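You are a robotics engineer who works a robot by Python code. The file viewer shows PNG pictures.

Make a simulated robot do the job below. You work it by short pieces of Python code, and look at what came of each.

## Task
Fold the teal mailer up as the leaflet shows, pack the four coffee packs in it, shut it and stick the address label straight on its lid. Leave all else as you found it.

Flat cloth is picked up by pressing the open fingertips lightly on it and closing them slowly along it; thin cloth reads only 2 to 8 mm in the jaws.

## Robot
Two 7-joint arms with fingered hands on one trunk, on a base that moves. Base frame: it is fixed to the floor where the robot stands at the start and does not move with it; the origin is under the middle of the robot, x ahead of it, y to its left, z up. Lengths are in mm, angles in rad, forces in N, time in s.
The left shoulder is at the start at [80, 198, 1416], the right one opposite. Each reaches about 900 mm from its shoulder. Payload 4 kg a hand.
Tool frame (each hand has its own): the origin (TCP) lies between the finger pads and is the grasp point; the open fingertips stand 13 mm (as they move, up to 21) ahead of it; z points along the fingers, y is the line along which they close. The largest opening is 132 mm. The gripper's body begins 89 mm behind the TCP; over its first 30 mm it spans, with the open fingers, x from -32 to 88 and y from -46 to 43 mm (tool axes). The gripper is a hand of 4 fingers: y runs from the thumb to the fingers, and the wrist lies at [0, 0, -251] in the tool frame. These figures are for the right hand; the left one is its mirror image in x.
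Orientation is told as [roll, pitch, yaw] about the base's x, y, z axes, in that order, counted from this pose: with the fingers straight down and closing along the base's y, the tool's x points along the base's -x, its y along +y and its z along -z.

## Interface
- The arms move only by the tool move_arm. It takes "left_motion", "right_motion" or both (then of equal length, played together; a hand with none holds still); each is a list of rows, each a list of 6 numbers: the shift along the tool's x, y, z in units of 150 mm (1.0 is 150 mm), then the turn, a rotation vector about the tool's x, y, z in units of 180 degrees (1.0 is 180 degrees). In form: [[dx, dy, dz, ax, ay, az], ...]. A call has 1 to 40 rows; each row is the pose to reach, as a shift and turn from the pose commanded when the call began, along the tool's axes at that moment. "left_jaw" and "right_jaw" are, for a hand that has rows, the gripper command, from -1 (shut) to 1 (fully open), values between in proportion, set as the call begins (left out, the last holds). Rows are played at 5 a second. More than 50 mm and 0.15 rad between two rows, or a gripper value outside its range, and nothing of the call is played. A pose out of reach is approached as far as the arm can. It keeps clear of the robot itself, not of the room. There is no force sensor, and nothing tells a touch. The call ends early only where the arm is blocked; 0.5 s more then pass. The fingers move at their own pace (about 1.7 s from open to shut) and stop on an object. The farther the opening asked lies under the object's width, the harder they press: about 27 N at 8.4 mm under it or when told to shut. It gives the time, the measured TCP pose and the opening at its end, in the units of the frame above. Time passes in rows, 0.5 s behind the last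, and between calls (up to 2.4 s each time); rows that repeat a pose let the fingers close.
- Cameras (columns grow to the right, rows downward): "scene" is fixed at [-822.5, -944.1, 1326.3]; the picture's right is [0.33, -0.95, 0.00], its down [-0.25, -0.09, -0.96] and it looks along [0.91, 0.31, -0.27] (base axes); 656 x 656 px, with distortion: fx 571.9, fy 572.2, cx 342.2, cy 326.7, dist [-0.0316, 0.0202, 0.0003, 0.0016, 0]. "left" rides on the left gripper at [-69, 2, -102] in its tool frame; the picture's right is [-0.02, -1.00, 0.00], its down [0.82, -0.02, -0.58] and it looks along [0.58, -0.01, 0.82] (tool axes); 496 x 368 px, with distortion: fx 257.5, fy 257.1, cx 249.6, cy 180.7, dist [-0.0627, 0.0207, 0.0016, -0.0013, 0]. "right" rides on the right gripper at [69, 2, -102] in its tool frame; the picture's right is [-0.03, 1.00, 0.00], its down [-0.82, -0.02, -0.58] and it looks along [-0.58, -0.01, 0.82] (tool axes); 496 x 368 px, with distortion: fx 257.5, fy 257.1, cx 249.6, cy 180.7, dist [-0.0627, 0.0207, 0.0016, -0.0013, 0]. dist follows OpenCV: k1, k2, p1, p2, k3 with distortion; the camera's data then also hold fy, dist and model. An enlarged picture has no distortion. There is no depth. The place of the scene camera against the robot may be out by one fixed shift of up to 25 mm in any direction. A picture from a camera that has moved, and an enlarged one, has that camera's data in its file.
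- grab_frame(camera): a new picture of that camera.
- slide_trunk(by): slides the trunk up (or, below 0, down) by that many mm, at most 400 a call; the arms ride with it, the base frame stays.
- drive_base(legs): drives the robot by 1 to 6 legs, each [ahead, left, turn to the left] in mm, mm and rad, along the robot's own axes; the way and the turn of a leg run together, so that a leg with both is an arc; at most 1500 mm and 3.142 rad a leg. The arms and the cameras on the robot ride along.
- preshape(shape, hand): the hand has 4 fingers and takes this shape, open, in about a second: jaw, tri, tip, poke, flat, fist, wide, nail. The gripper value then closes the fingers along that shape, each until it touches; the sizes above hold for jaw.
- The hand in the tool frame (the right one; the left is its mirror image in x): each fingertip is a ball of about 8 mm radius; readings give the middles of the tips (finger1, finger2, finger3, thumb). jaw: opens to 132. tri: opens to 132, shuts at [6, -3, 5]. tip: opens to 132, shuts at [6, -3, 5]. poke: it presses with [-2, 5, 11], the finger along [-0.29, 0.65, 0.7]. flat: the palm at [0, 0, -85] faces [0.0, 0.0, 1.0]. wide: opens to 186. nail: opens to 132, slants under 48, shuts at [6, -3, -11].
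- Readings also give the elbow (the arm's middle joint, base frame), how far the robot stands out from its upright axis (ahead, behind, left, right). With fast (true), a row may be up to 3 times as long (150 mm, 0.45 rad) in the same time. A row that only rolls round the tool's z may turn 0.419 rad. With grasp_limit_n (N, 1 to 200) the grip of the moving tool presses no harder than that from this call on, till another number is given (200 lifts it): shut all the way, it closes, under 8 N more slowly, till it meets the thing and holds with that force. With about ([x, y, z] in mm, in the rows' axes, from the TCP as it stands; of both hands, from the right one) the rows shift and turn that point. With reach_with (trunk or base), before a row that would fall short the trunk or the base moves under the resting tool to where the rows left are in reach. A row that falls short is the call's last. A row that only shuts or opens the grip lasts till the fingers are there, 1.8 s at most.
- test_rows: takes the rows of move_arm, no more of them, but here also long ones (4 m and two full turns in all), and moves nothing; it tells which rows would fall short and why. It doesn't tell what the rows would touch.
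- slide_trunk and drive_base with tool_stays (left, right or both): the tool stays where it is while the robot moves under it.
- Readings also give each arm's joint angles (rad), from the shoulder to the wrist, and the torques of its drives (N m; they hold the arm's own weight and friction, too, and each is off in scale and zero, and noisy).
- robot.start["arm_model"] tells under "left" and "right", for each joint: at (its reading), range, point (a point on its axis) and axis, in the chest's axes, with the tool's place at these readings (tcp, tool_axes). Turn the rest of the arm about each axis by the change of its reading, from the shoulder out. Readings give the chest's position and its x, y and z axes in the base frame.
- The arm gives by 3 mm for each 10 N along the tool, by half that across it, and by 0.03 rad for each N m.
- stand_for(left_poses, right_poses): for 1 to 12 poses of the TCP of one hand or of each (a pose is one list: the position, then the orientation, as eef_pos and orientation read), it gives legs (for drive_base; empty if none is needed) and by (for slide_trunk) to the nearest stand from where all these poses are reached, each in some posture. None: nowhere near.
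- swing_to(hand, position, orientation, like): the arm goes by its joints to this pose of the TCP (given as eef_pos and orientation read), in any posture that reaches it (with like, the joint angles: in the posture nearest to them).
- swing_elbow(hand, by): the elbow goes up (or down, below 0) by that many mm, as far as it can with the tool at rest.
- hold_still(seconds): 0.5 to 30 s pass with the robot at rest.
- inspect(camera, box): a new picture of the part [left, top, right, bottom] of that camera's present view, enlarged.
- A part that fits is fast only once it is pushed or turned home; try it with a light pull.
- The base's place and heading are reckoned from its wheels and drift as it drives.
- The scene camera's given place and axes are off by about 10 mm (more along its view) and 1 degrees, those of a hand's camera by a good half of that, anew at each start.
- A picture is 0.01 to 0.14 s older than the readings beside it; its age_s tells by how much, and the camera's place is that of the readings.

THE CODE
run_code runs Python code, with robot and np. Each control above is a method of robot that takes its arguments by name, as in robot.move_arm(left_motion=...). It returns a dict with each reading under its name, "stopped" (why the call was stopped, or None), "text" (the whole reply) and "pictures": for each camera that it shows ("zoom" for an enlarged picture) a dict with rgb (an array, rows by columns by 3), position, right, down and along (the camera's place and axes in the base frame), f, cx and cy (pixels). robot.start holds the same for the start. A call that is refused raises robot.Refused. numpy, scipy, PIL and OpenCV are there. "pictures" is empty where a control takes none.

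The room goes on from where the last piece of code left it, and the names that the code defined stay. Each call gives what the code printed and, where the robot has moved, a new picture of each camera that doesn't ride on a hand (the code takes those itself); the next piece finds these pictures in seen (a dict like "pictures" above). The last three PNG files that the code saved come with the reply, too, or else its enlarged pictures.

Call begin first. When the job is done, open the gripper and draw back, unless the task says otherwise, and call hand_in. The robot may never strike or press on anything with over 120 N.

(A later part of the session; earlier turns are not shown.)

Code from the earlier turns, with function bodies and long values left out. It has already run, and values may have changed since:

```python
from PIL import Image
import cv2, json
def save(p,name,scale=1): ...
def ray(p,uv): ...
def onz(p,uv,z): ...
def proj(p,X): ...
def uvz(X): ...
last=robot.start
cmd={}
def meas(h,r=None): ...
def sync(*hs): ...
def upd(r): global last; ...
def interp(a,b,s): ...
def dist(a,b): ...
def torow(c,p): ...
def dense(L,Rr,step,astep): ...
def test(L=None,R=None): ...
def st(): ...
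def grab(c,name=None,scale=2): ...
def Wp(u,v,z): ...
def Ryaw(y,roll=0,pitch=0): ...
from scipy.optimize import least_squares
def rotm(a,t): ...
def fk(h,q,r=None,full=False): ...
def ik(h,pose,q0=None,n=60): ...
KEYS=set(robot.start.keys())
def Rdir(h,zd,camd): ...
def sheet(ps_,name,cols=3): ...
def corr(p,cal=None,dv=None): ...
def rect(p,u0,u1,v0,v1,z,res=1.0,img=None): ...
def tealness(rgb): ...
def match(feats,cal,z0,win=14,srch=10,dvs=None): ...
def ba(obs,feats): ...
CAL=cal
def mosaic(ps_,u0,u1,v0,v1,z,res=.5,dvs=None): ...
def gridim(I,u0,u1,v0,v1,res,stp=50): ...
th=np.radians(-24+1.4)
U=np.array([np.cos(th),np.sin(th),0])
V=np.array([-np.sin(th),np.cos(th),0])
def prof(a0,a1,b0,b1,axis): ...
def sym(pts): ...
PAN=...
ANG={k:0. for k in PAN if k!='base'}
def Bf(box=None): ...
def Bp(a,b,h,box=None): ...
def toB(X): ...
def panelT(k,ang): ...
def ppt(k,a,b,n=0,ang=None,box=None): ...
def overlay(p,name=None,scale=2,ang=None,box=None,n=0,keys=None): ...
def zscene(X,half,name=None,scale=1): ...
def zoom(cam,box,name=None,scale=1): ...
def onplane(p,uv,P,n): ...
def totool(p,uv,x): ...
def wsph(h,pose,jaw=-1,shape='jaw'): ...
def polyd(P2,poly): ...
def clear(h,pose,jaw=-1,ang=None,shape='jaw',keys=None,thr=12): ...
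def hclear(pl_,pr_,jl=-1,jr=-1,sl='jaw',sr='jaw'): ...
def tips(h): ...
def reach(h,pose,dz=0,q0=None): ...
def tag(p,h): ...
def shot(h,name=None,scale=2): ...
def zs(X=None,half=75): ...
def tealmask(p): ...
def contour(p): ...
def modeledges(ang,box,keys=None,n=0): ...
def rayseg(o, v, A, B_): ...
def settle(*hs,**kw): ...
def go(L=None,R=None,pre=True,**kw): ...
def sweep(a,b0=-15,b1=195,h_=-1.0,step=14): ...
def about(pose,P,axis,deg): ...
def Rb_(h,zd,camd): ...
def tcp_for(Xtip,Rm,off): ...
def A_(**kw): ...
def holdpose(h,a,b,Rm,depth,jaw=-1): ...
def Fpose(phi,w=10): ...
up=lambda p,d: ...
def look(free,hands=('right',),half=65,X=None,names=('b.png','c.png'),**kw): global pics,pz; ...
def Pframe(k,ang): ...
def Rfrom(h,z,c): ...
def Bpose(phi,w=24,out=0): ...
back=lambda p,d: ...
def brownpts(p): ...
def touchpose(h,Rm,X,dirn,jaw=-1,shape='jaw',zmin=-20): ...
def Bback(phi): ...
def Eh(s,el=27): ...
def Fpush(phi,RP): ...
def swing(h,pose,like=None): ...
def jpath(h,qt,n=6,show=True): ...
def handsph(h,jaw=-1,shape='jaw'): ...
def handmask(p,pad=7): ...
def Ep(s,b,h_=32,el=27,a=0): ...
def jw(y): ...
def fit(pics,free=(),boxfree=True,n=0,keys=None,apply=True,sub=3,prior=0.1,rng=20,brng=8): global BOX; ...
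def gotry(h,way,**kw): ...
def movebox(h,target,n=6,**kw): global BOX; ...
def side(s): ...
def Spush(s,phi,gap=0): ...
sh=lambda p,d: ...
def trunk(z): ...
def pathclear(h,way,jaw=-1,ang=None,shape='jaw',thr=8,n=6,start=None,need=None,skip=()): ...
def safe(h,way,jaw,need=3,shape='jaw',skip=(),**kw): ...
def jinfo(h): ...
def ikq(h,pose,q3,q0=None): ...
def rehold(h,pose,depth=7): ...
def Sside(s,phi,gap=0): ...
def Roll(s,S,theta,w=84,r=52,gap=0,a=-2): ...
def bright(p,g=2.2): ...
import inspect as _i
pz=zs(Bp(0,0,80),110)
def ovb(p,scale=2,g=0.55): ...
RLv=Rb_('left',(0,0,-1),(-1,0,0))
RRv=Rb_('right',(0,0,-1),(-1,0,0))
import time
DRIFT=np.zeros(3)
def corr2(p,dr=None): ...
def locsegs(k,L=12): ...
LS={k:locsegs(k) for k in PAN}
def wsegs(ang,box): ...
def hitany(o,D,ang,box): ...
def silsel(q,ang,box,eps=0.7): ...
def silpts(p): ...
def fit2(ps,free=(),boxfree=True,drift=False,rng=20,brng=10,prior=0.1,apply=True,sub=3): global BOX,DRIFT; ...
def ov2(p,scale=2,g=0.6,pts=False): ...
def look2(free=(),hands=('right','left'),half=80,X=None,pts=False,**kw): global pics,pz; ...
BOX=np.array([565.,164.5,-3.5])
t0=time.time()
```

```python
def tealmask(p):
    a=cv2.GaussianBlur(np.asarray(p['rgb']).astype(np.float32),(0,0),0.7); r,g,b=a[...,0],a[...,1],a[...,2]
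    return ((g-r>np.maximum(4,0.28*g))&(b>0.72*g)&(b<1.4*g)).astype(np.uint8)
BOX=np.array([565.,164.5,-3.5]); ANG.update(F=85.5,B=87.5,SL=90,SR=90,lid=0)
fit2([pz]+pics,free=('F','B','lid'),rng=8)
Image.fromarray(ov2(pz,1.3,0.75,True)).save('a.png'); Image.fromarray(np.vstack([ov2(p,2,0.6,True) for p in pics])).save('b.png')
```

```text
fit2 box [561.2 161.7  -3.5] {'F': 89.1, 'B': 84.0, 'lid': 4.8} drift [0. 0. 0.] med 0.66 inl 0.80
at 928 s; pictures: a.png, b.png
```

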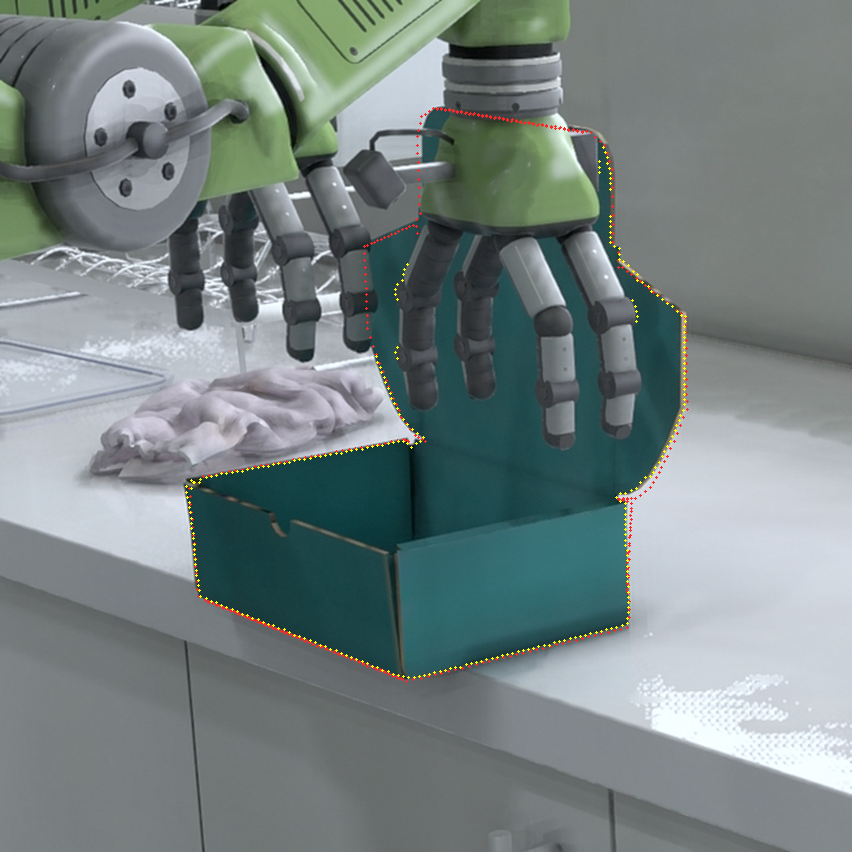

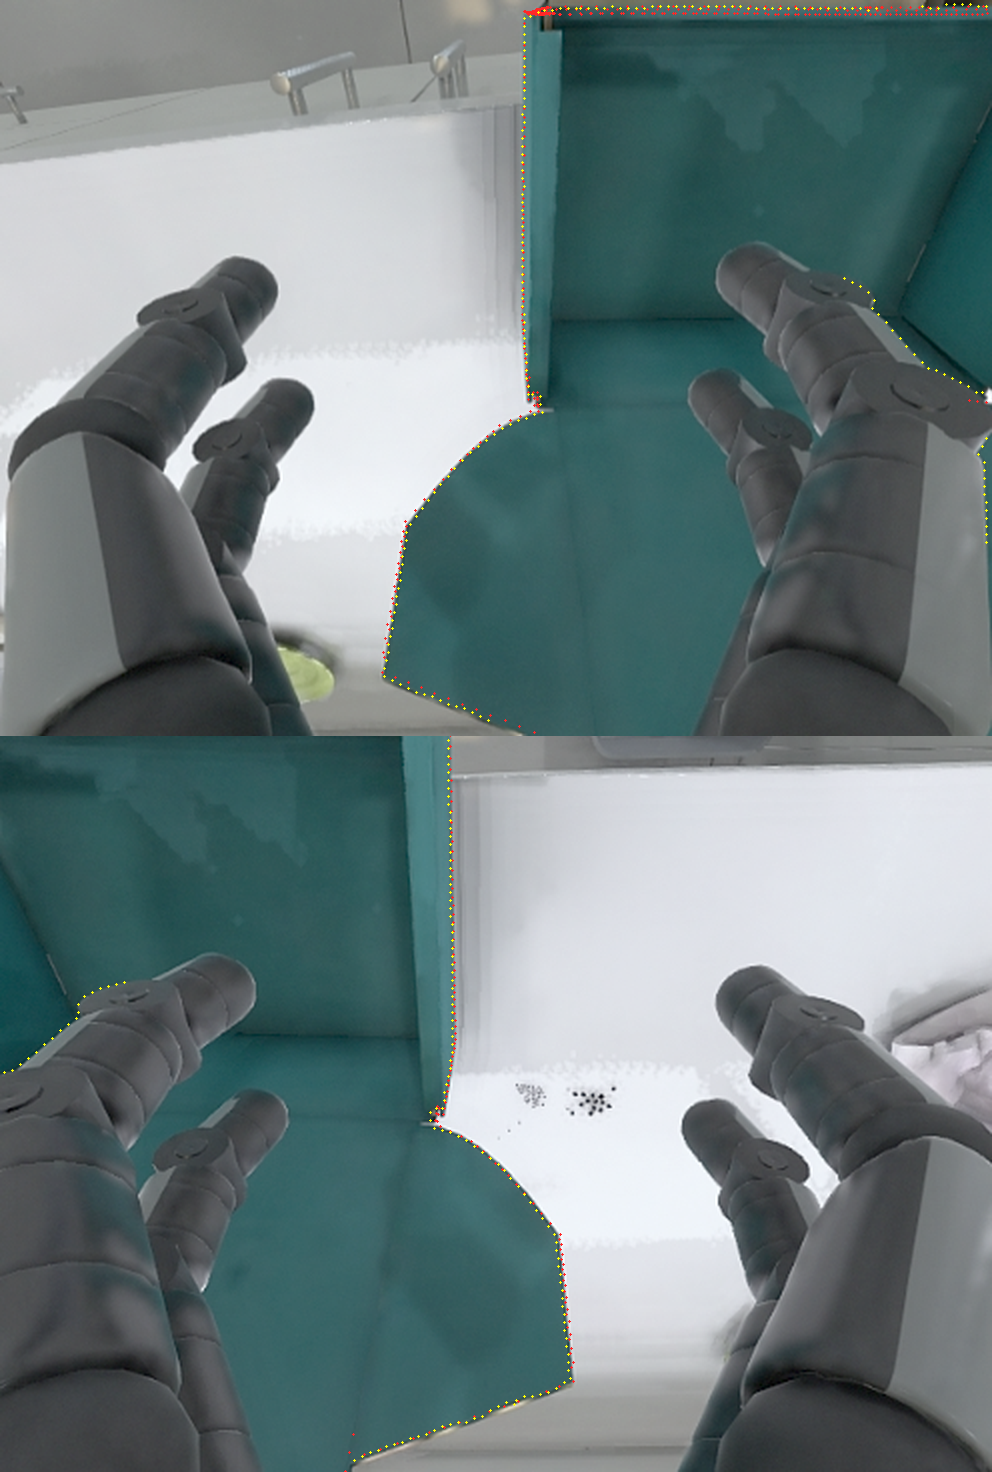

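```python
ANG.update(F=85.5,B=87,lid=1.7); fit2([pz]+pics,free=('lid',),rng=5)
RLv=Rb_('left',(0,0,-1),(-1,0,0)); RRv=Rb_('right',(0,0,-1),(-1,0,0))
safe('left',[(Bp(-25,150,160),RLv)],0.6)
safe('right',[(Bp(-1,-104.5,110),RRv)],-0.4,hold=3); settle('right')
safe('right',[(Bp(-1,-104.5,45),RRv)],-0.4,step=12)
gotry('right',cmd['right'],rj=-1,hold=10,grasp_limit_n=15); st()
movebox('right',[615,130,0],n=8,step=10)
gotry('right',cmd['right'],rj=-0.3,hold=5)
RLv=Rb_('left',(0,0,-1),(-1,0,0)); RRv=Rb_('right',(0,0,-1),(-1,0,0))
gotry('right',[(Bp(-1,-104.5,110),RRv),(Bp(-30,-125,150),RRv)],step=15); gotry('right',cmd['right'],rj=0.6,hold=4)
safe('left',[(Bp(-30,125,150),RLv)],0.6)
look2(('lid',),rng=5); st()
```

```text
fit2 box [565.2 161.4  -3.3] {'lid': 2.2} drift [0. 0. 0.] med 0.79 inl 0.73
left uvz [ 550.2  309.3 1012.3] err [ 1.3 -3.3  1.1] aerr 0.004 grip 104.5 q [-0.02, -0.02, 1.55, 0.43, 1.03, -2.56, -0.56]
right uvz [557.   58.7 897.6] err [-1.2  1.5  1.4] aerr 0.005 grip 7.7 q [-0.28, 0.11, 1.03, 0.65, 0.8, -2.24, -0.46]
t 937.1 base [49.9, 120.2, -0.411] chest [55.3, 118.2, 1322.4]
fit2 box [611.9 131.5   1.1] {'lid': 0.9} drift [0. 0. 0.] med 0.76 inl 0.78
left uvz [ 585.7  252.5 1000. ] err [ 0.7 -2.5 -1.2] aerr 0.006 grip 104.5 q [-0.13, 0.21, 1.35, 0.35, 0.95, -2.44, -0.48]
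right uvz [ 586.9    5.2 1001.1] err [ 1.9  0.2 -0.1] aerr 0.005 grip 104.3 q [-0.16, 0.24, 1.25, 0.44, 1.0, -2.52, -0.43]
t 947.3 base [49.9, 120.2, -0.411] chest [55.0, 118.1, 1318.5]
at 947 s; pictures: scene, a.png, b.png
```

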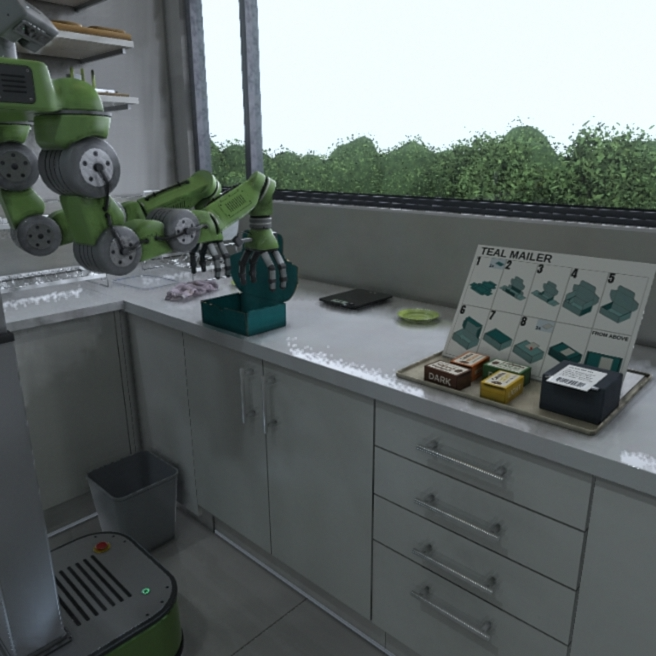

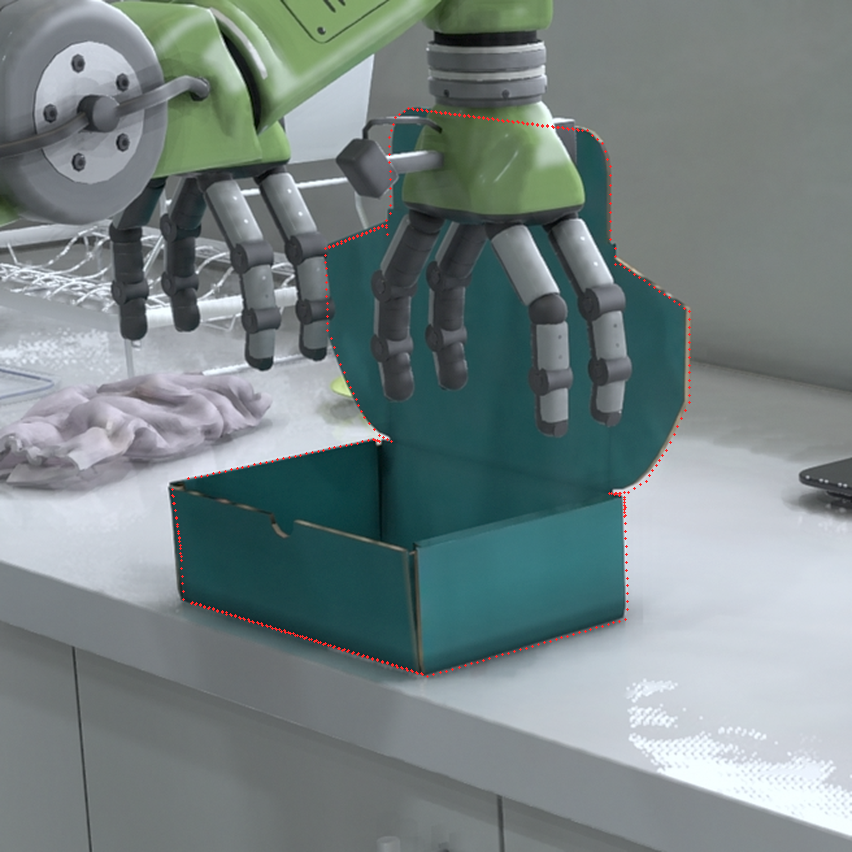

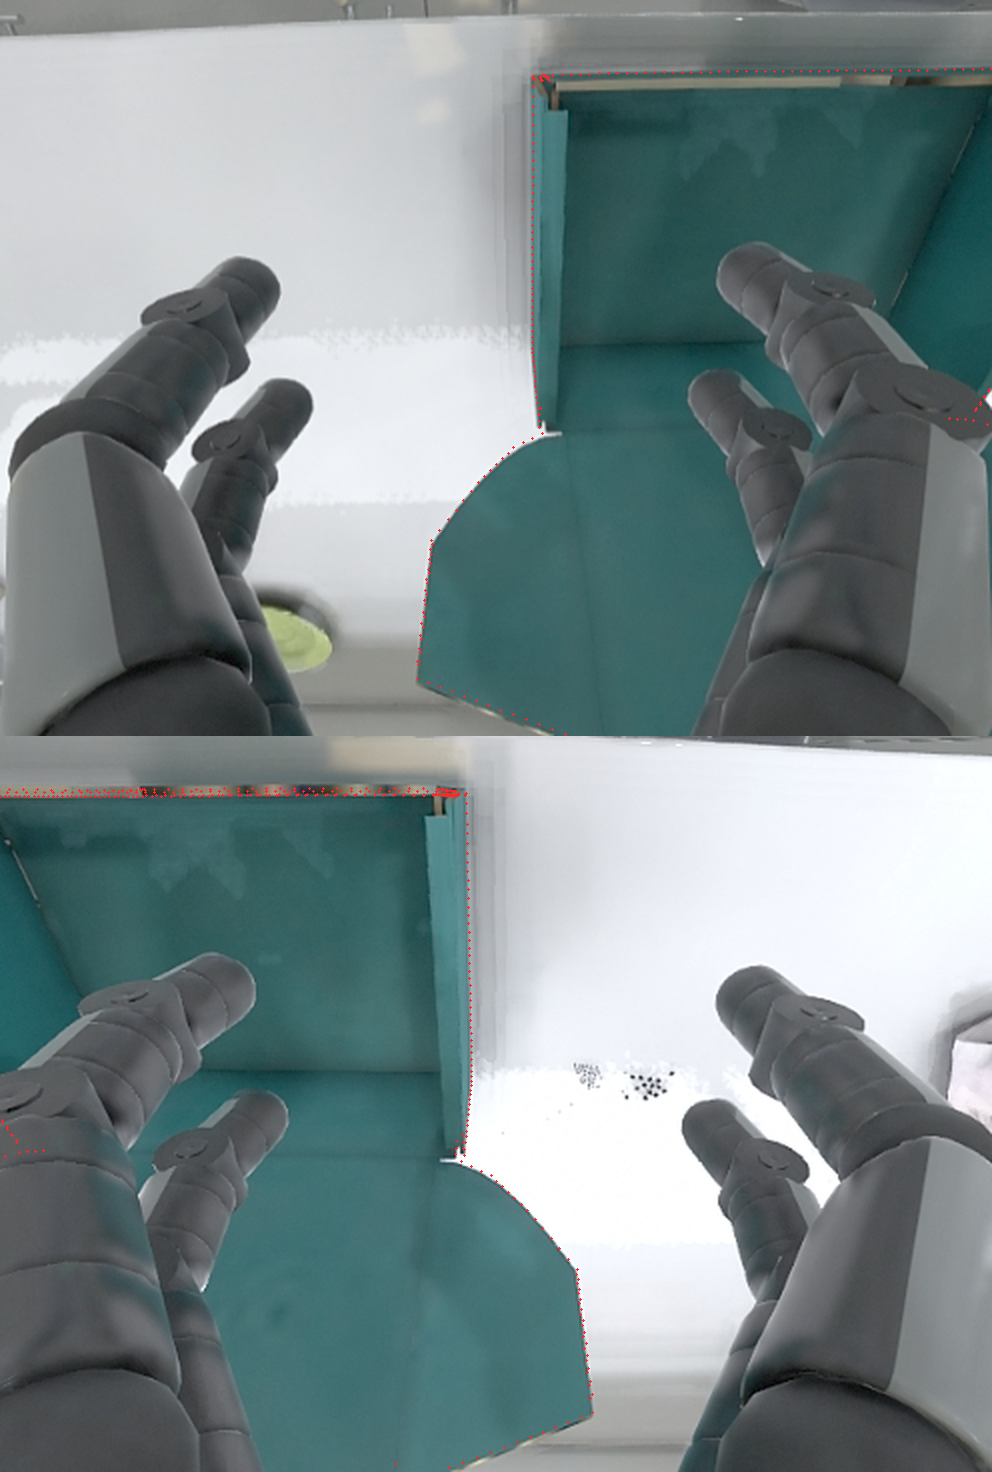

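```python
pt=zoom('scene',(410,320,550,420),'a.png',1.6); pt['hand']='scene'
pl_=zoom('scene',(440,235,656,385),'b.png',2)
pd_=zoom('scene',(530,335,650,435),'c.png',1.5)
print(pt['rgb'].shape,pl_['rgb'].shape, uvz(corr(pt)['position']))
```

```text
(656, 656, 3) (656, 656, 3) [ -408.7 -1210.2  1335.3]
at 947 s; pictures: a.png, b.png, c.png
```

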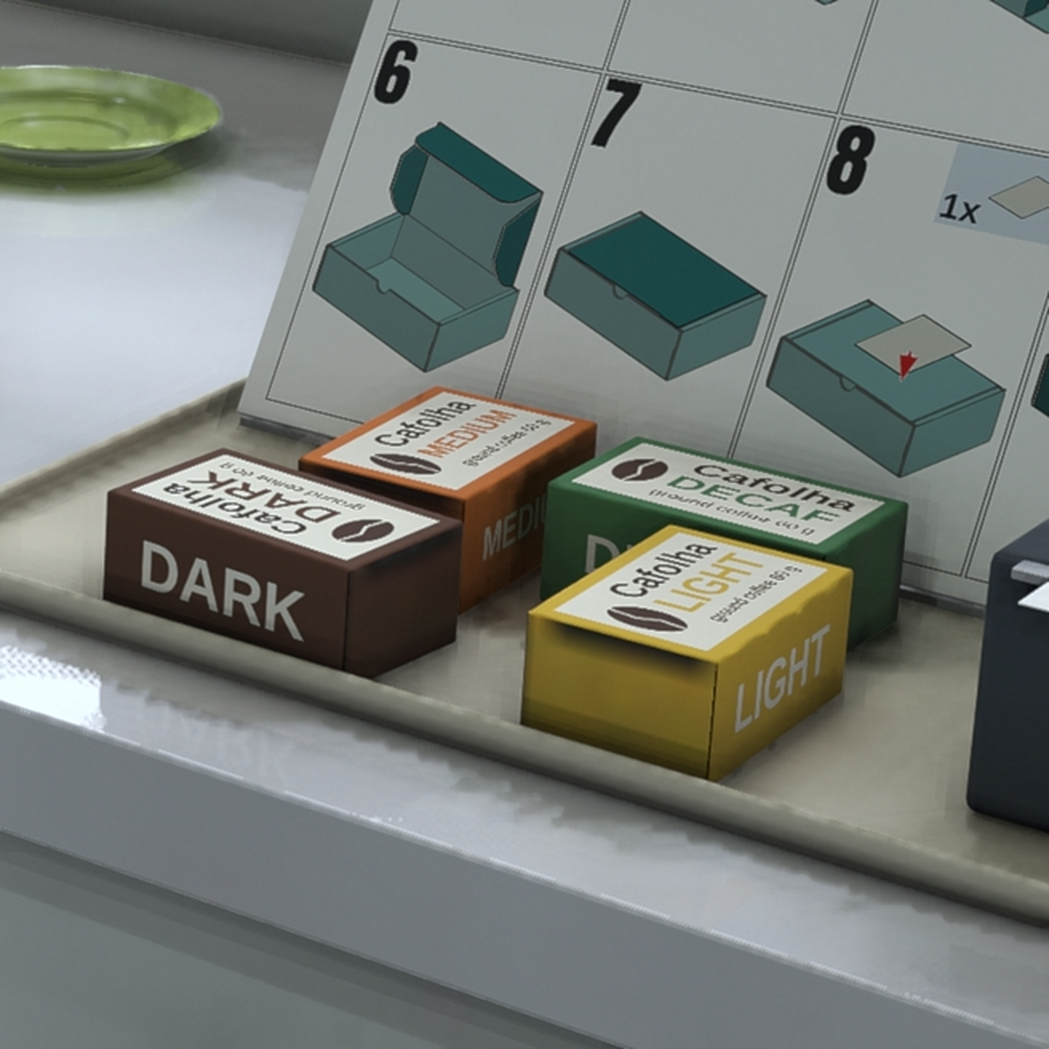

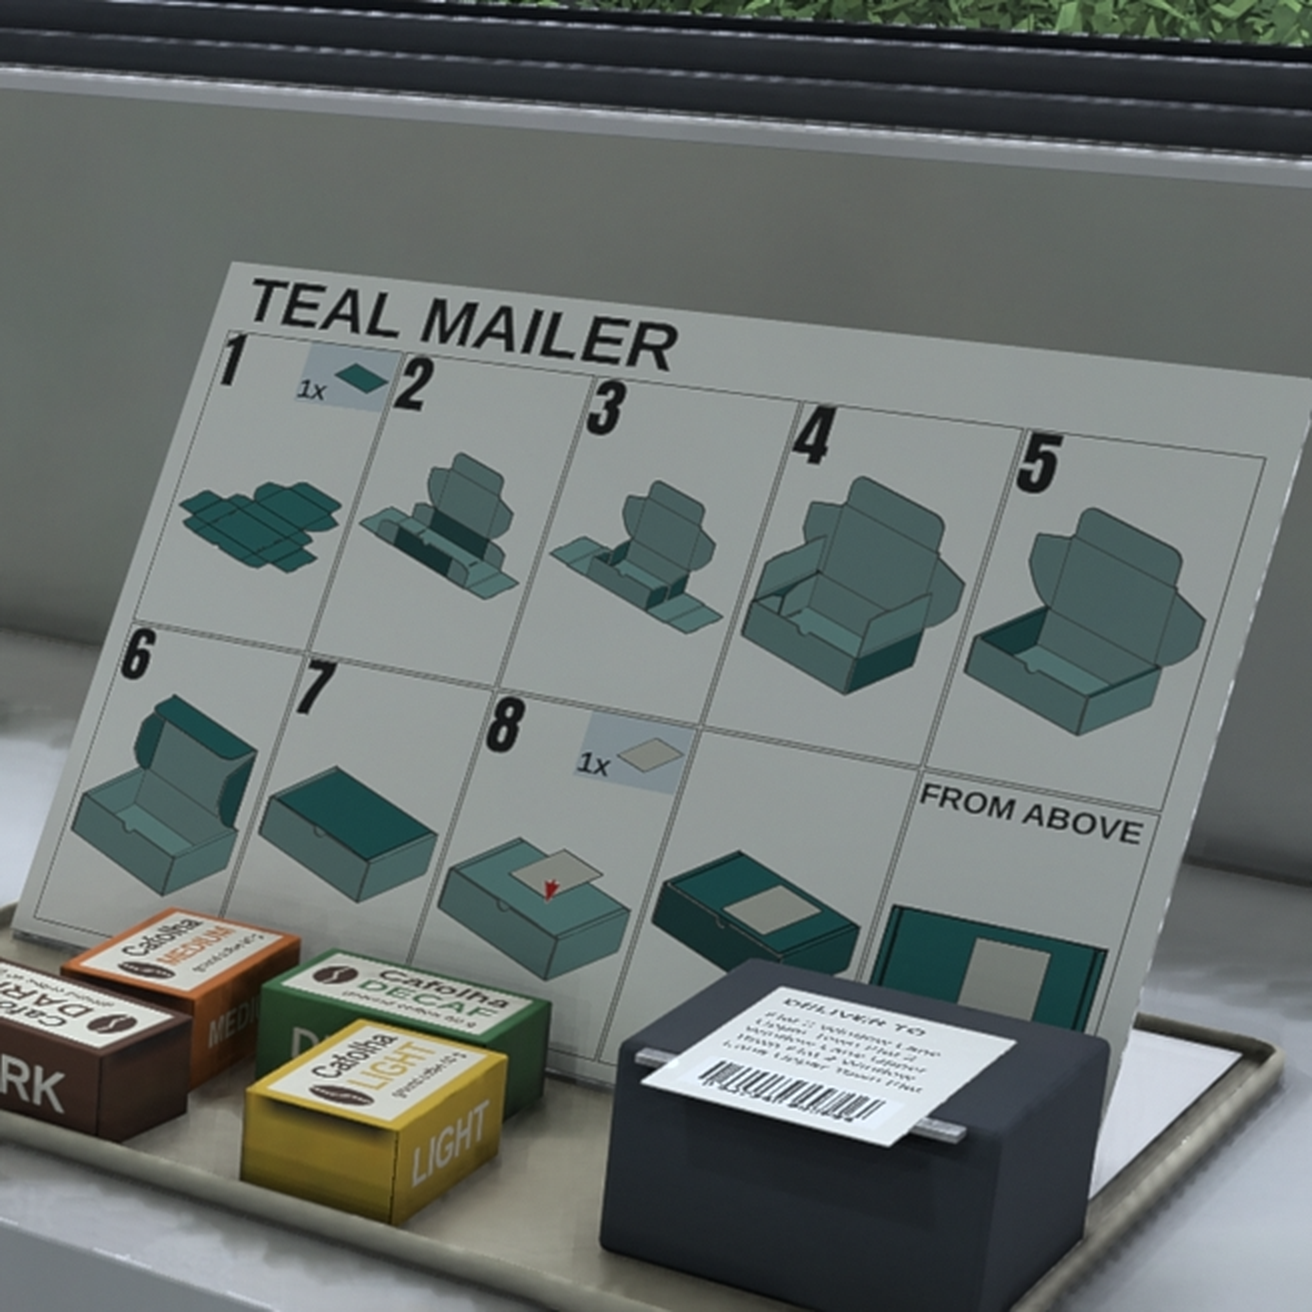

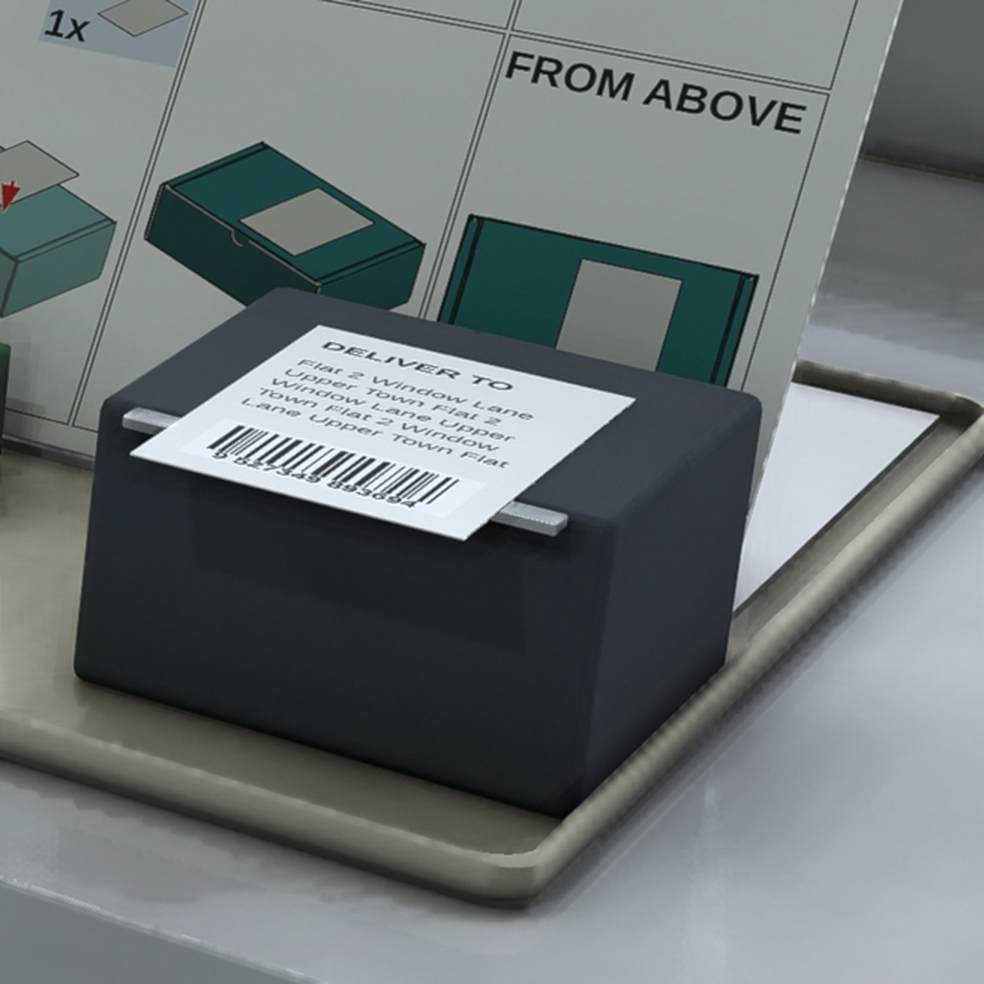

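```python
q=corr(pt)
TOPS={'DARK':[(107,492),(228,448),(462,522),(346,570)],'MEDIUM':[(300,462),(438,387),(597,422),(465,503)],'DECAF':[(548,483),(638,436),(907,503),(828,557)],'LIGHT':[(528,613),(668,524),(853,568),(717,662)]}
Xb=onz(q,np.array([[708,779]])/1.6,853.)[0] if False else None
for zt in (890,895):
    for k,P in TOPS.items():
        X=uvz(onz(q,(np.array(P)+.5)/1.6-.5,zt)); print(zt,k,np.round(X.mean(0),0),np.round(np.linalg.norm(X-np.roll(X,1,0),axis=1),0),np.round(X[:,:2],0).tolist())
print(uvz(onz(q,(np.array([[708,779],[522,724],[843,692]])+.5)/1.6-.5,853)))
print('leaflet bottom',uvz(onz(q,(np.array([[240,418],[980,612]])+.5)/1.6-.5,855)))
```

```text
890 DARK [ 620. -581.  890.] [87. 57. 86. 56.] [[595.0, -535.0], [652.0, -540.0], [644.0, -626.0], [588.0, -622.0]]
890 MEDIUM [ 703. -588.  890.] [55. 90. 54. 92.] [[656.0, -563.0], [746.0, -558.0], [750.0, -612.0], [659.0, -619.0]]
890 DECAF [ 719. -672.  890.] [90. 56. 87. 57.] [[691.0, -628.0], [747.0, -627.0], [748.0, -715.0], [691.0, -718.0]]
890 LIGHT [ 641. -701.  890.] [55. 89. 56. 90.] [[595.0, -676.0], [684.0, -671.0], [687.0, -727.0], [598.0, -731.0]]
895 DARK [ 608. -588.  895.] [86. 57. 85. 56.] [[584.0, -543.0], [640.0, -548.0], [633.0, -633.0], [577.0, -628.0]]
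895 MEDIUM [ 690. -595.  895.] [55. 89. 53. 91.] [[644.0, -571.0], [733.0, -565.0], [737.0, -618.0], [647.0, -625.0]]
895 DECAF [ 706. -678.  895.] [89. 56. 86. 56.] [[679.0, -635.0], [734.0, -634.0], [735.0, -720.0], [678.0, -723.0]]
895 LIGHT [ 629. -707.  895.] [55. 88. 55. 89.] [[583.0, -682.0], [672.0, -677.0], [675.0, -732.0], [586.0, -736.0]]
[[ 604.  -728.4  853. ]
 [ 602.9 -672.2  853. ]
 [ 685.5 -728.2  853. ]]
leaflet bottom [[ 763.3 -474.1  855. ]
 [ 765.6 -732.8  855. ]]
at 947 s; pictures: none, as the robot has not moved
```

```python
print([ (np.round(j['range'],2).tolist()) for j in robot.start['arm_model']['right']['joints']] if 'joints' in robot.start['arm_model']['right'] else robot.start['arm_model']['right'])
def rob():
    x,y,t=last['robot x, y, heading']; return uvz(np.array([x,y,0.]))[:2],t
def drive(du,dv,dth=0):
    r=upd(robot.drive_base(legs=[[float(du),float(dv),float(dth)]])); sync(); print('robot',np.round(rob()[0],1),rob()[1],[l for l in r['text'].split('\n') if l.split(':')[0] not in KEYS])
def driveto(u,v):
    (u0,v0),t=rob(); d=Wp(u-u0,v-v0,0); c,s_=np.cos(t),np.sin(t); drive(c*d[0]+s_*d[1],-s_*d[0]+c*d[1],th-t if abs(th-t)>0.006 else 0)
RL0=Rdir('left',(0,0,-1),(-1,0,0)); RR0=Rdir('right',(0,0,-1),(-1,0,0))
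def park(h,Rm=None,z=1030,du=500,dv=220):
    (u0,v0),t=rob(); return (Wp(u0+du,v0+(dv if h=='left' else -dv),z),(RL0 if h=='left' else RR0) if Rm is None else Rm)
print(rob(),th)
go(L=park('left'),R=park('right'),step=25); st()
driveto(60,-650); st()
```

```text
{'at': [0.71332, -0.68644, 1.5139, 1.21737, 1.90642, 2.79689, -0.37804], 'range': [[-1.8675, 1.8675], [-1.15192, 2.16421], [-0.45379, 1.65806], [0.03491, 2.56563], [-2.86234, 2.86234], [-2.86234, 2.86234], [-3.00197, 3.00197]], 'point': [[77.8, -197.3, 100.3], [78.0, -197.3, 0.3], [-2.4, -127.6, -129.7], [109.7, -224.5, -216.7], [187.8, -292.1, -204.1], [327.3, -412.9, -109.1], [327.5, -412.9, -179.1]], 'axis': [[0.0014, -0.0002, -1.0], [-0.6544, -0.7562, -0.0008], [-0.6544, -0.7562, -0.0008], [-0.6544, -0.7562, -0.0008], [0.6722, -0.5822, 0.4575], [0.806, -0.3199, -0.498], [0.0026, -0.0004, -1.0]], 'slides': [False, False, False, False, False, False, False], 'tcp': [327.9, -413.0, -360.5], 'tool_axes': [[-1.0, 0.0001, -0.0025], [0.0001, 1.0, -0.0004], [0.0026, -0.0004, -1.0]]}
(array([ -0.1, 130.1]), -0.411) -0.3944444109507185
left uvz [ 501.7  348.8 1028. ] err [ 1.8 -1.4 -2. ] aerr 0.006 grip 104.5 q [0.07, -0.26, 1.68, 0.64, 1.3, -2.86, -0.33]
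right uvz [ 500.4  -91.3 1028.8] err [ 0.5 -1.5 -1.2] aerr 0.005 grip 104.3 q [0.04, -0.23, 1.69, 0.59, 1.24, -2.81, -0.39]
t 949.7 base [49.9, 120.2, -0.411] chest [55.8, 117.5, 1320.3]
robot [  66.2 -642.3] -0.39 []
left uvz [ 566.4 -410.4 1027.9] err [0. 0. 0.] aerr 0.000 grip 104.5 q [0.07, -0.26, 1.68, 0.64, 1.3, -2.86, -0.33]
right uvz [ 574.4 -851.8 1029.1] err [0. 0. 0.] aerr 0.000 grip 104.3 q [0.04, -0.23, 1.69, 0.59, 1.25, -2.81, -0.38]
t 954.3 base [-185.7, -618.4, -0.39] chest [-178.6, -617.5, 1320.4]
at 954 s; pictures: scene
```

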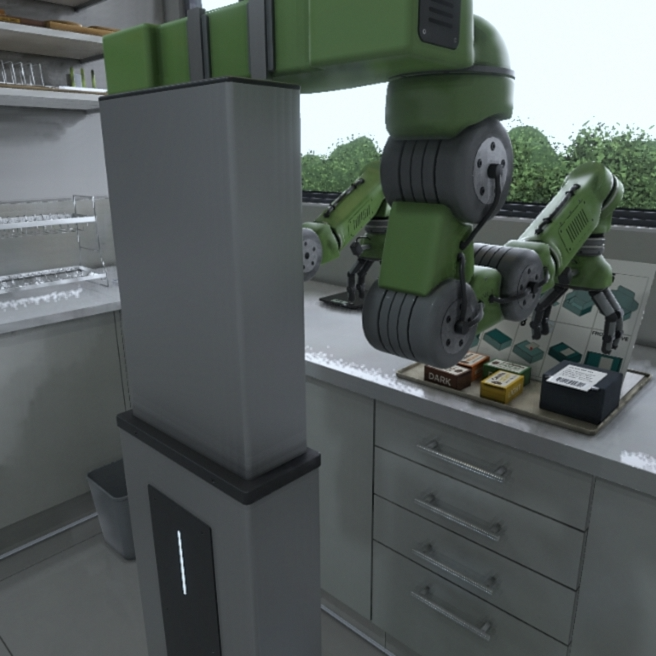

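```python
gotry('right',(Wp(560,-850,1010),RR0),rj=1,hold=4,grasp_limit_n=200); pD1=shot('right','a.png')
gotry('right',(Wp(575,-700,985),RR0),step=25,hold=2); pP1=shot('right','b.png')
gotry('right',(Wp(610,-600,985),RR0),step=25,hold=2); pP2=shot('right','c.png'); st()
```

```text
left uvz [ 565.  -412.3 1027.9] err [-1.3 -2.   0. ] aerr 0.002 grip 104.5 q [0.07, -0.26, 1.69, 0.64, 1.32, -2.88, -0.3]
right uvz [ 612.  -598.9  985.3] err [2.  1.1 0.3] aerr 0.003 grip 131.8 q [-0.47, 0.27, 1.16, 0.48, 0.96, -2.47, -0.13]
t 959.8 base [-185.7, -618.4, -0.39] chest [-177.1, -618.7, 1317.9]
at 960 s; pictures: scene, a.png, b.png, c.png
```

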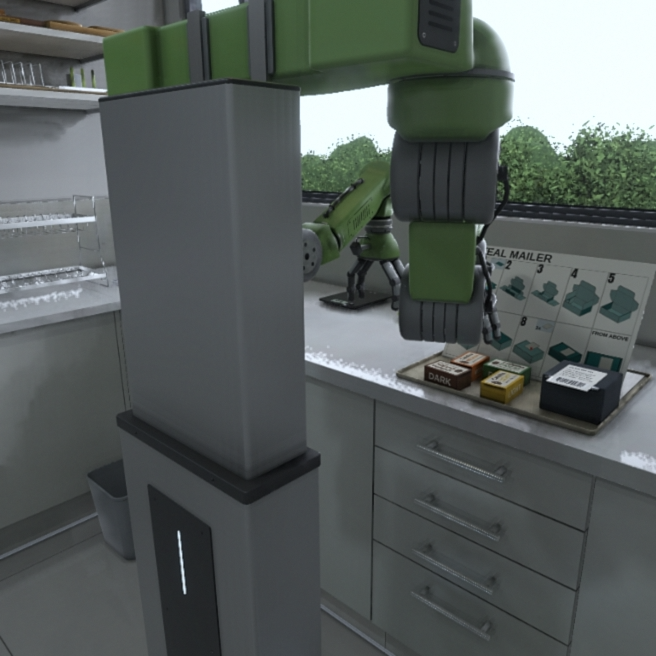

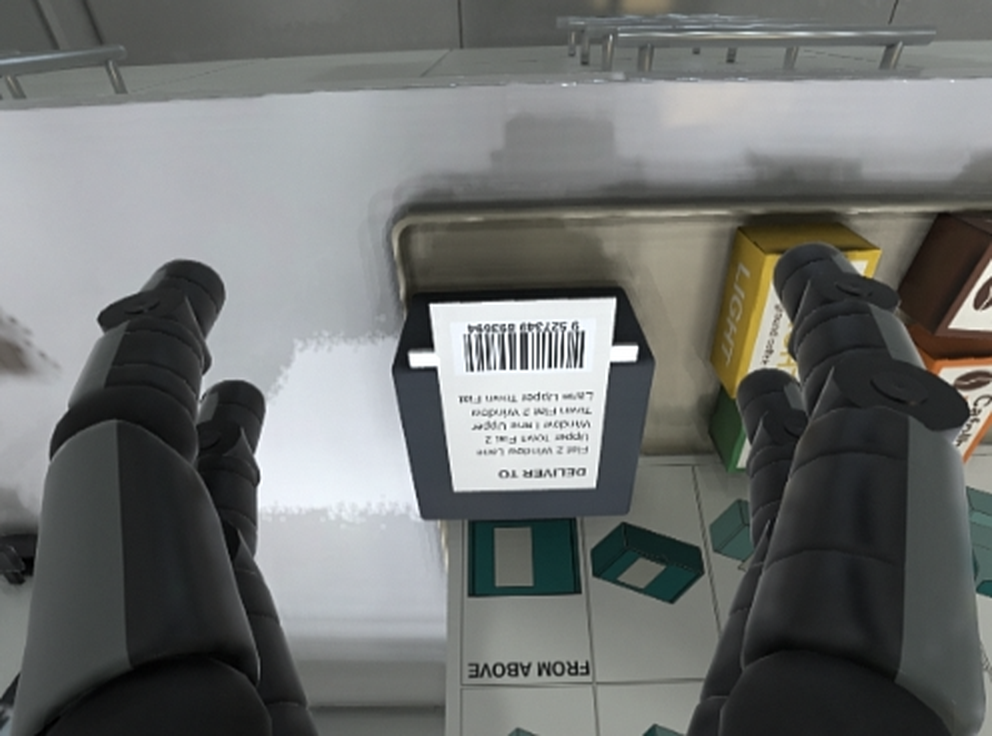

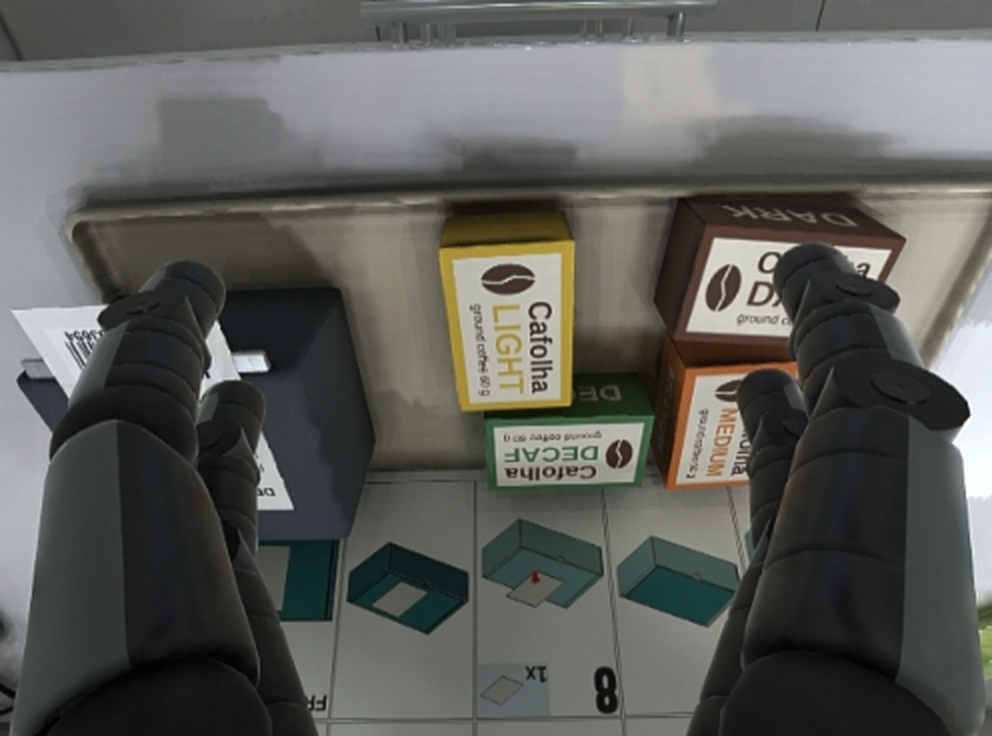

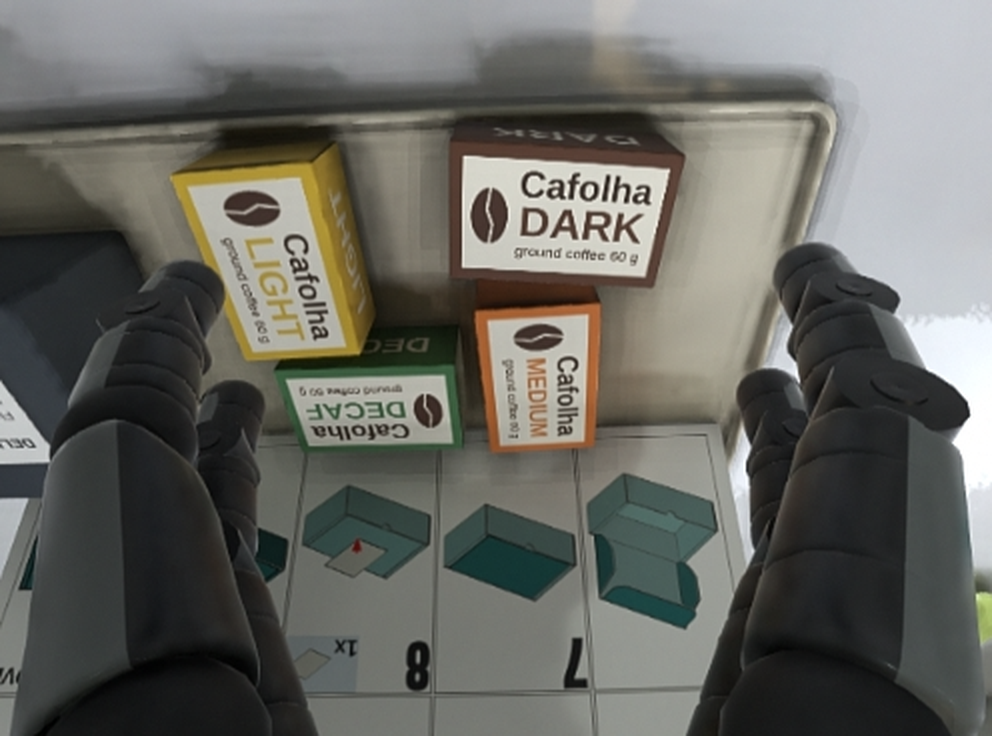

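```python
def px(P,s=2): return (np.array(P,float)+.5)/s-.5
def tri2(ps,uvs):
    A=np.zeros((3,3));b=np.zeros(3);Ls=[]
    for p,uv in zip(ps,uvs):
        o,v=ray(corr2(p),np.atleast_2d(uv)); v=v[0]; M=np.eye(3)-np.outer(v,v); A+=M; b+=M@o; Ls.append((o,M))
    X=np.linalg.solve(A,b); return X,max(np.linalg.norm(M@(X-o)) for o,M in Ls)
c1={'LIGHT':[(440,248),(574,239),(572,406),(461,410)],'DECAF':[(485,419),(653,415),(641,486),(490,490)],'DARK':[(706,224),(906,238),None,(674,340)],'MEDIUM':[(686,366),None,None,(667,488)]}
c2={'LIGHT':[(171,174),(313,162),(361,353),(246,360)],'DECAF':[(274,370),(455,365),(462,445),(303,452)],'DARK':[(450,140),(684,153),(654,287),(451,277)],'MEDIUM':[(475,310),(600,304),(594,447),(490,452)]}
zz=[]
for k in c1:
    for a,b in zip(c1[k],c2[k]):
        if a: X,e=tri2([pP1,pP2],[px(a),px(b)]); print(k,np.round(uvz(X),1),round(e,1)); zz.append(X[2])
zt=np.mean(zz); print(zt)
def rfit(X):
    X=X[:,:2]; c=X.mean(0); e1=(X[1]-X[0]+X[2]-X[3])/2; e2=(X[3]-X[0]+X[2]-X[1])/2
    if np.linalg.norm(e1)<np.linalg.norm(e2): e1,e2=e2,e1
    a1=np.degrees(np.arctan2(e1[1],e1[0])); a2=np.degrees(np.arctan2(e2[1],e2[0]))+90; d=(a2-a1+90)%180-90
    return c,(a1+0.35*d+45)%180-45,np.linalg.norm(e1),np.linalg.norm(e2)
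PK={}
for k in c2: PK[k]=rfit(uvz(onz(corr2(pP2),px(c2[k]),zt))); print(k,[np.round(x,1) for x in PK[k]])
for k in ('LIGHT','DECAF'): print(k,[np.round(x,1) for x in rfit(uvz(onz(corr2(pP1),px(c1[k]),zt)))])
# leaflet plane
for a,b in [((604,691),(418,666)),((520,519),(349,486)),((652,536),(486,505))]:
    X,e=tri2([pP1,pP2],[px(a),px(b)]); print('leaflet',np.round(uvz(X),1),round(e,1))
S=handsph('right',56/66-1); print(np.round(S[(S[:,0]>0)&(S[:,1]>0)&(S[:,2]>-95)],1))
```

```text
LIGHT [ 589.1 -724.9  888.5] 0.9
LIGHT [ 587.2 -669.2  886.5] 1.1
LIGHT [ 674.2 -665.   890.4] 0.4
LIGHT [ 677.4 -721.7  889. ] 0.8
DECAF [ 683.6 -709.6  889.2] 0.7
DECAF [ 683.8 -621.7  888. ] 0.5
DECAF [ 734.4 -621.4  891.6] 0.1
DECAF [ 738.9 -708.7  889.8] 0.9
DARK [ 580.2 -616.1  889.1] 1.0
DARK [ 586.2 -529.   889.3] 0.8
DARK [ 635.8 -619.8  890. ] 0.8
MEDIUM [ 652.8 -610.4  888.1] 1.1
MEDIUM [ 737.1 -606.3  892.8] 1.3
889.4203764884934
LIGHT [array([ 632.7, -695.2]), np.float64(2.2), np.float64(88.1), np.float64(56.4)]
DECAF [array([ 711.3, -665.7]), np.float64(91.1), np.float64(88.0), np.float64(54.8)]
DARK [array([ 612.1, -574.6]), np.float64(86.2), np.float64(87.6), np.float64(56.1)]
MEDIUM [array([ 696.8, -580.7]), np.float64(2.7), np.float64(89.0), np.float64(56.0)]
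LIGHT [array([ 630.8, -695. ]), np.float64(2.4), np.float64(89.1), np.float64(55.9)]
DECAF [array([ 709.8, -665.2]), np.float64(90.8), np.float64(87.6), np.float64(55.3)]
leaflet [ 820.4 -645.7  966.9] 0.2
leaflet [ 772.4 -690.9  885.1] 0.9
leaflet [ 775.8 -609.8  897.3] 1.0
[[ 18.   31.  -87.   11. ]
 [ 18.   33.6 -79.5  11. ]
 [ 18.   36.2 -71.9  11. ]
 [ 18.   38.7 -64.4  11. ]
 [ 18.   41.3 -56.9  11. ]
 [ 18.   43.9 -49.3  11. ]
 [ 18.   46.5 -41.8  11. ]
 [ 18.   46.5 -41.8  11. ]
 [ 18.   45.7 -36.8  10.8]
 [ 18.   45.  -31.7  10.7]
 [ 18.   44.2 -26.7  10.5]
 [ 18.   43.5 -21.6  10.3]
 [ 18.   42.7 -16.6  10.2]
 [ 18.   41.9 -11.5  10. ]
 [ 18.   41.9 -11.5  10. ]
 [ 18.   40.8  -8.8   9.7]
 [ 18.   39.6  -6.    9.3]
 [ 18.   38.4  -3.3   9. ]
 [ 18.   37.2  -0.5   8.7]
 [ 18.   36.    2.2   8.3]
 [ 18.   34.8   5.    8. ]]
at 960 s; pictures: none, as the robot has not moved
```

```python
ZP=889.4
PK['LIGHT']=(np.array([631.8,-695.1]),2.3,88,56); PK['DECAF']=(np.array([710.6,-665.5]),91,88,56)
def pkpose(h,k,camang,z):
    c,a,_,_=PK[k]; a=a+180*round((camang-a)/180); t=np.radians(a); return (Wp(c[0],c[1],z),Rdir(h,(0,0,-1),(np.cos(t),np.sin(t),0)))
def pkcorners(k,z=None):
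    c,a,_,_=PK[k]; t=np.radians(a); e=np.array([np.cos(t),np.sin(t)]); f=np.array([-e[1],e[0]])
    return np.array([Wp(*(c+i*44*e+j*28*f),ZP if z is None else z) for i,j in ((1,1),(1,-1),(-1,-1),(-1,1))])
def drawpolys(p,polys,scale=2,g=0.8,I=None):
    q=corr2(p)
    if I is None:
        I=(255*(np.asarray(p['rgb'])/255.)**g).astype(np.uint8); I=np.array(Image.fromarray(I).resize((int(I.shape[1]*scale),int(I.shape[0]*scale)),Image.LANCZOS))
    for P in polys:
        for i in range(len(P)):
            a,b=P[i],P[(i+1)%len(P)]; S=np.linspace(a,b,max(2,int(np.linalg.norm(a-b)/3))); d=S-q['position']; S=S[d@q['along']>0.55*np.linalg.norm(d,axis=1)]
            if len(S):
                for x,y in (proj(q,S)+.5)*scale-.5:
                    if abs(x)<5000 and abs(y)<5000: cv2.circle(I,(int(round(x)),int(round(y))),1,(255,0,255),-1)
    return I
RRr=Rdir('right',(0,0,-1),(0,-1,0))
gotry('right',park('right',RRr,z=1020,du=520,dv=260),step=30,rj=66/66-1)
gotry('left',[pkpose('left','LIGHT',180,990)],step=30,lj=76/66-1)
gotry('left',[pkpose('left','LIGHT',180,ZP+35)],step=15); settle('left'); st()
pl=shot('left'); Image.fromarray(drawpolys(pl,[pkcorners(k) for k in PK])).save('a.png')
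print(test(R=[pkpose('right','DECAF',-90,990),pkpose('right','DECAF',-90,885)])[:600])
```

```text
left uvz [ 630.5 -693.6  925.1] err [-1.3  1.5  0.7] aerr 0.004 grip 75.7 q [-0.49, 0.37, 0.88, 0.5, 0.76, -2.17, -0.29]
right uvz [ 587.6 -903.1 1017.1] err [ 1.4 -0.9 -2.9] aerr 0.003 grip 65.5 q [0.16, -0.12, 1.42, 0.77, 1.31, -2.88, -1.98]
t 968.3 base [-185.7, -618.4, -0.39] chest [-176.8, -620.0, 1334.2]
right hand would fall short: row 1, 2 (row 1: the arm would meet the other arm; short by 107.0 mm and 0.0 rad; the last pose is in reach with the trunk moved by -350.0 mm; with reach_with the robot looks for a place from which the rows are in reach)
right fingertips at the last pose, as now bent (base frame): [[357.0, -890.0, 880.0], [370.0, -856.0, 880.0], [447.0, -887.0, 880.0], [433.0, -921.0, 880.0]]
at 968 s; pictures: scene, a.png
```

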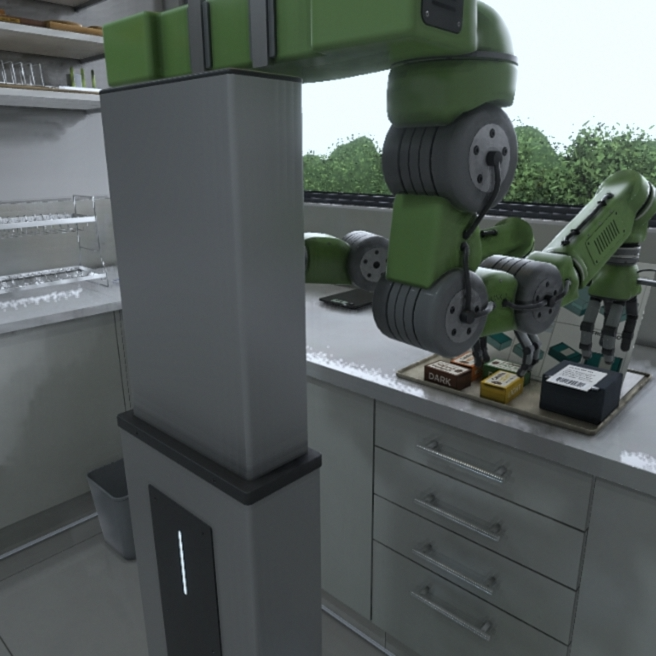

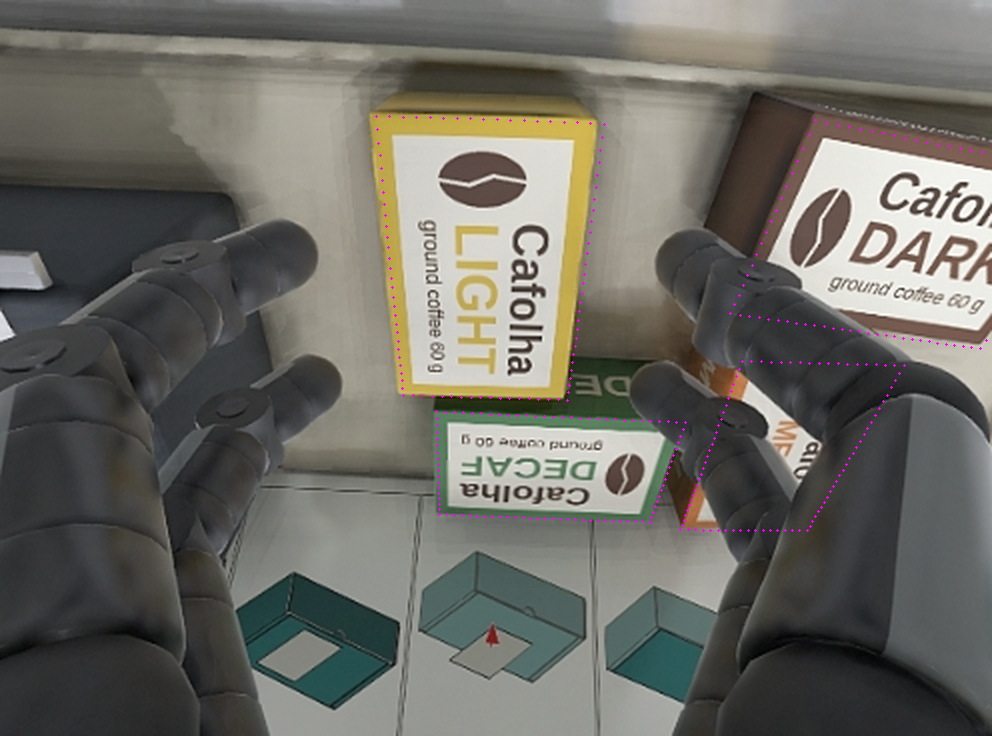

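```python
gotry('left',[pkpose('left','LIGHT',180,ZP-5)],step=8,hold=1)
gotry('left',cmd['left'],lj=-1,hold=8,grasp_limit_n=10); st()
GR={'left':meas('left')}
gotry('left',up(cmd['left'],25),step=6); gotry('left',up(cmd['left'],80),step=15)
pl=shot('left','a.png'); print(np.round(last['left_fingertips'],1))
RLl=Rdir('left',(0,0,-1),(0,1,0))
gotry('left',park('left',RLl,z=1010,du=520,dv=240),step=25); st()
print(test(R=[pkpose('right','DECAF',-90,990),pkpose('right','DECAF',-90,885)])[:400])
```

```text
left uvz [ 631.1 -693.3  884.4] err [-0.7  1.8  0. ] aerr 0.004 grip 50.6 q [-0.49, 0.39, 0.77, 0.51, 0.69, -2.04, -0.36]
right uvz [ 587.6 -903.2 1017.1] err [ 1.4 -1.  -2.9] aerr 0.003 grip 65.5 q [0.16, -0.12, 1.42, 0.77, 1.31, -2.88, -1.98]
t 972.4 base [-185.7, -618.4, -0.39] chest [-176.8, -620.2, 1334.2]
[[-18.2  33.9   5. ]
 [ 17.4  34.2   4.9]
 [ 18.3 -32.1   5.5]
 [-17.7 -31.5   5.3]]
left uvz [ 585.2 -402.8 1009.2] err [-1.  -0.5 -0.8] aerr 0.006 grip 50.6 q [0.09, -0.15, 1.38, 0.8, 1.22, -2.77, -2.02]
right uvz [ 587.8 -902.7 1018.2] err [ 1.5 -0.5 -1.8] aerr 0.003 grip 65.5 q [0.16, -0.12, 1.36, 0.82, 1.29, -2.85, -2.0]
t 979.1 base [-185.7, -618.4, -0.39] chest [-178.0, -619.1, 1344.4]
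every row is in reach
right fingertips at the last pose, as now bent (base frame): [[357.0, -890.0, 880.0], [370.0, -856.0, 880.0], [447.0, -887.0, 880.0], [433.0, -921.0, 880.0]]
at 979 s; pictures: scene, a.png
```

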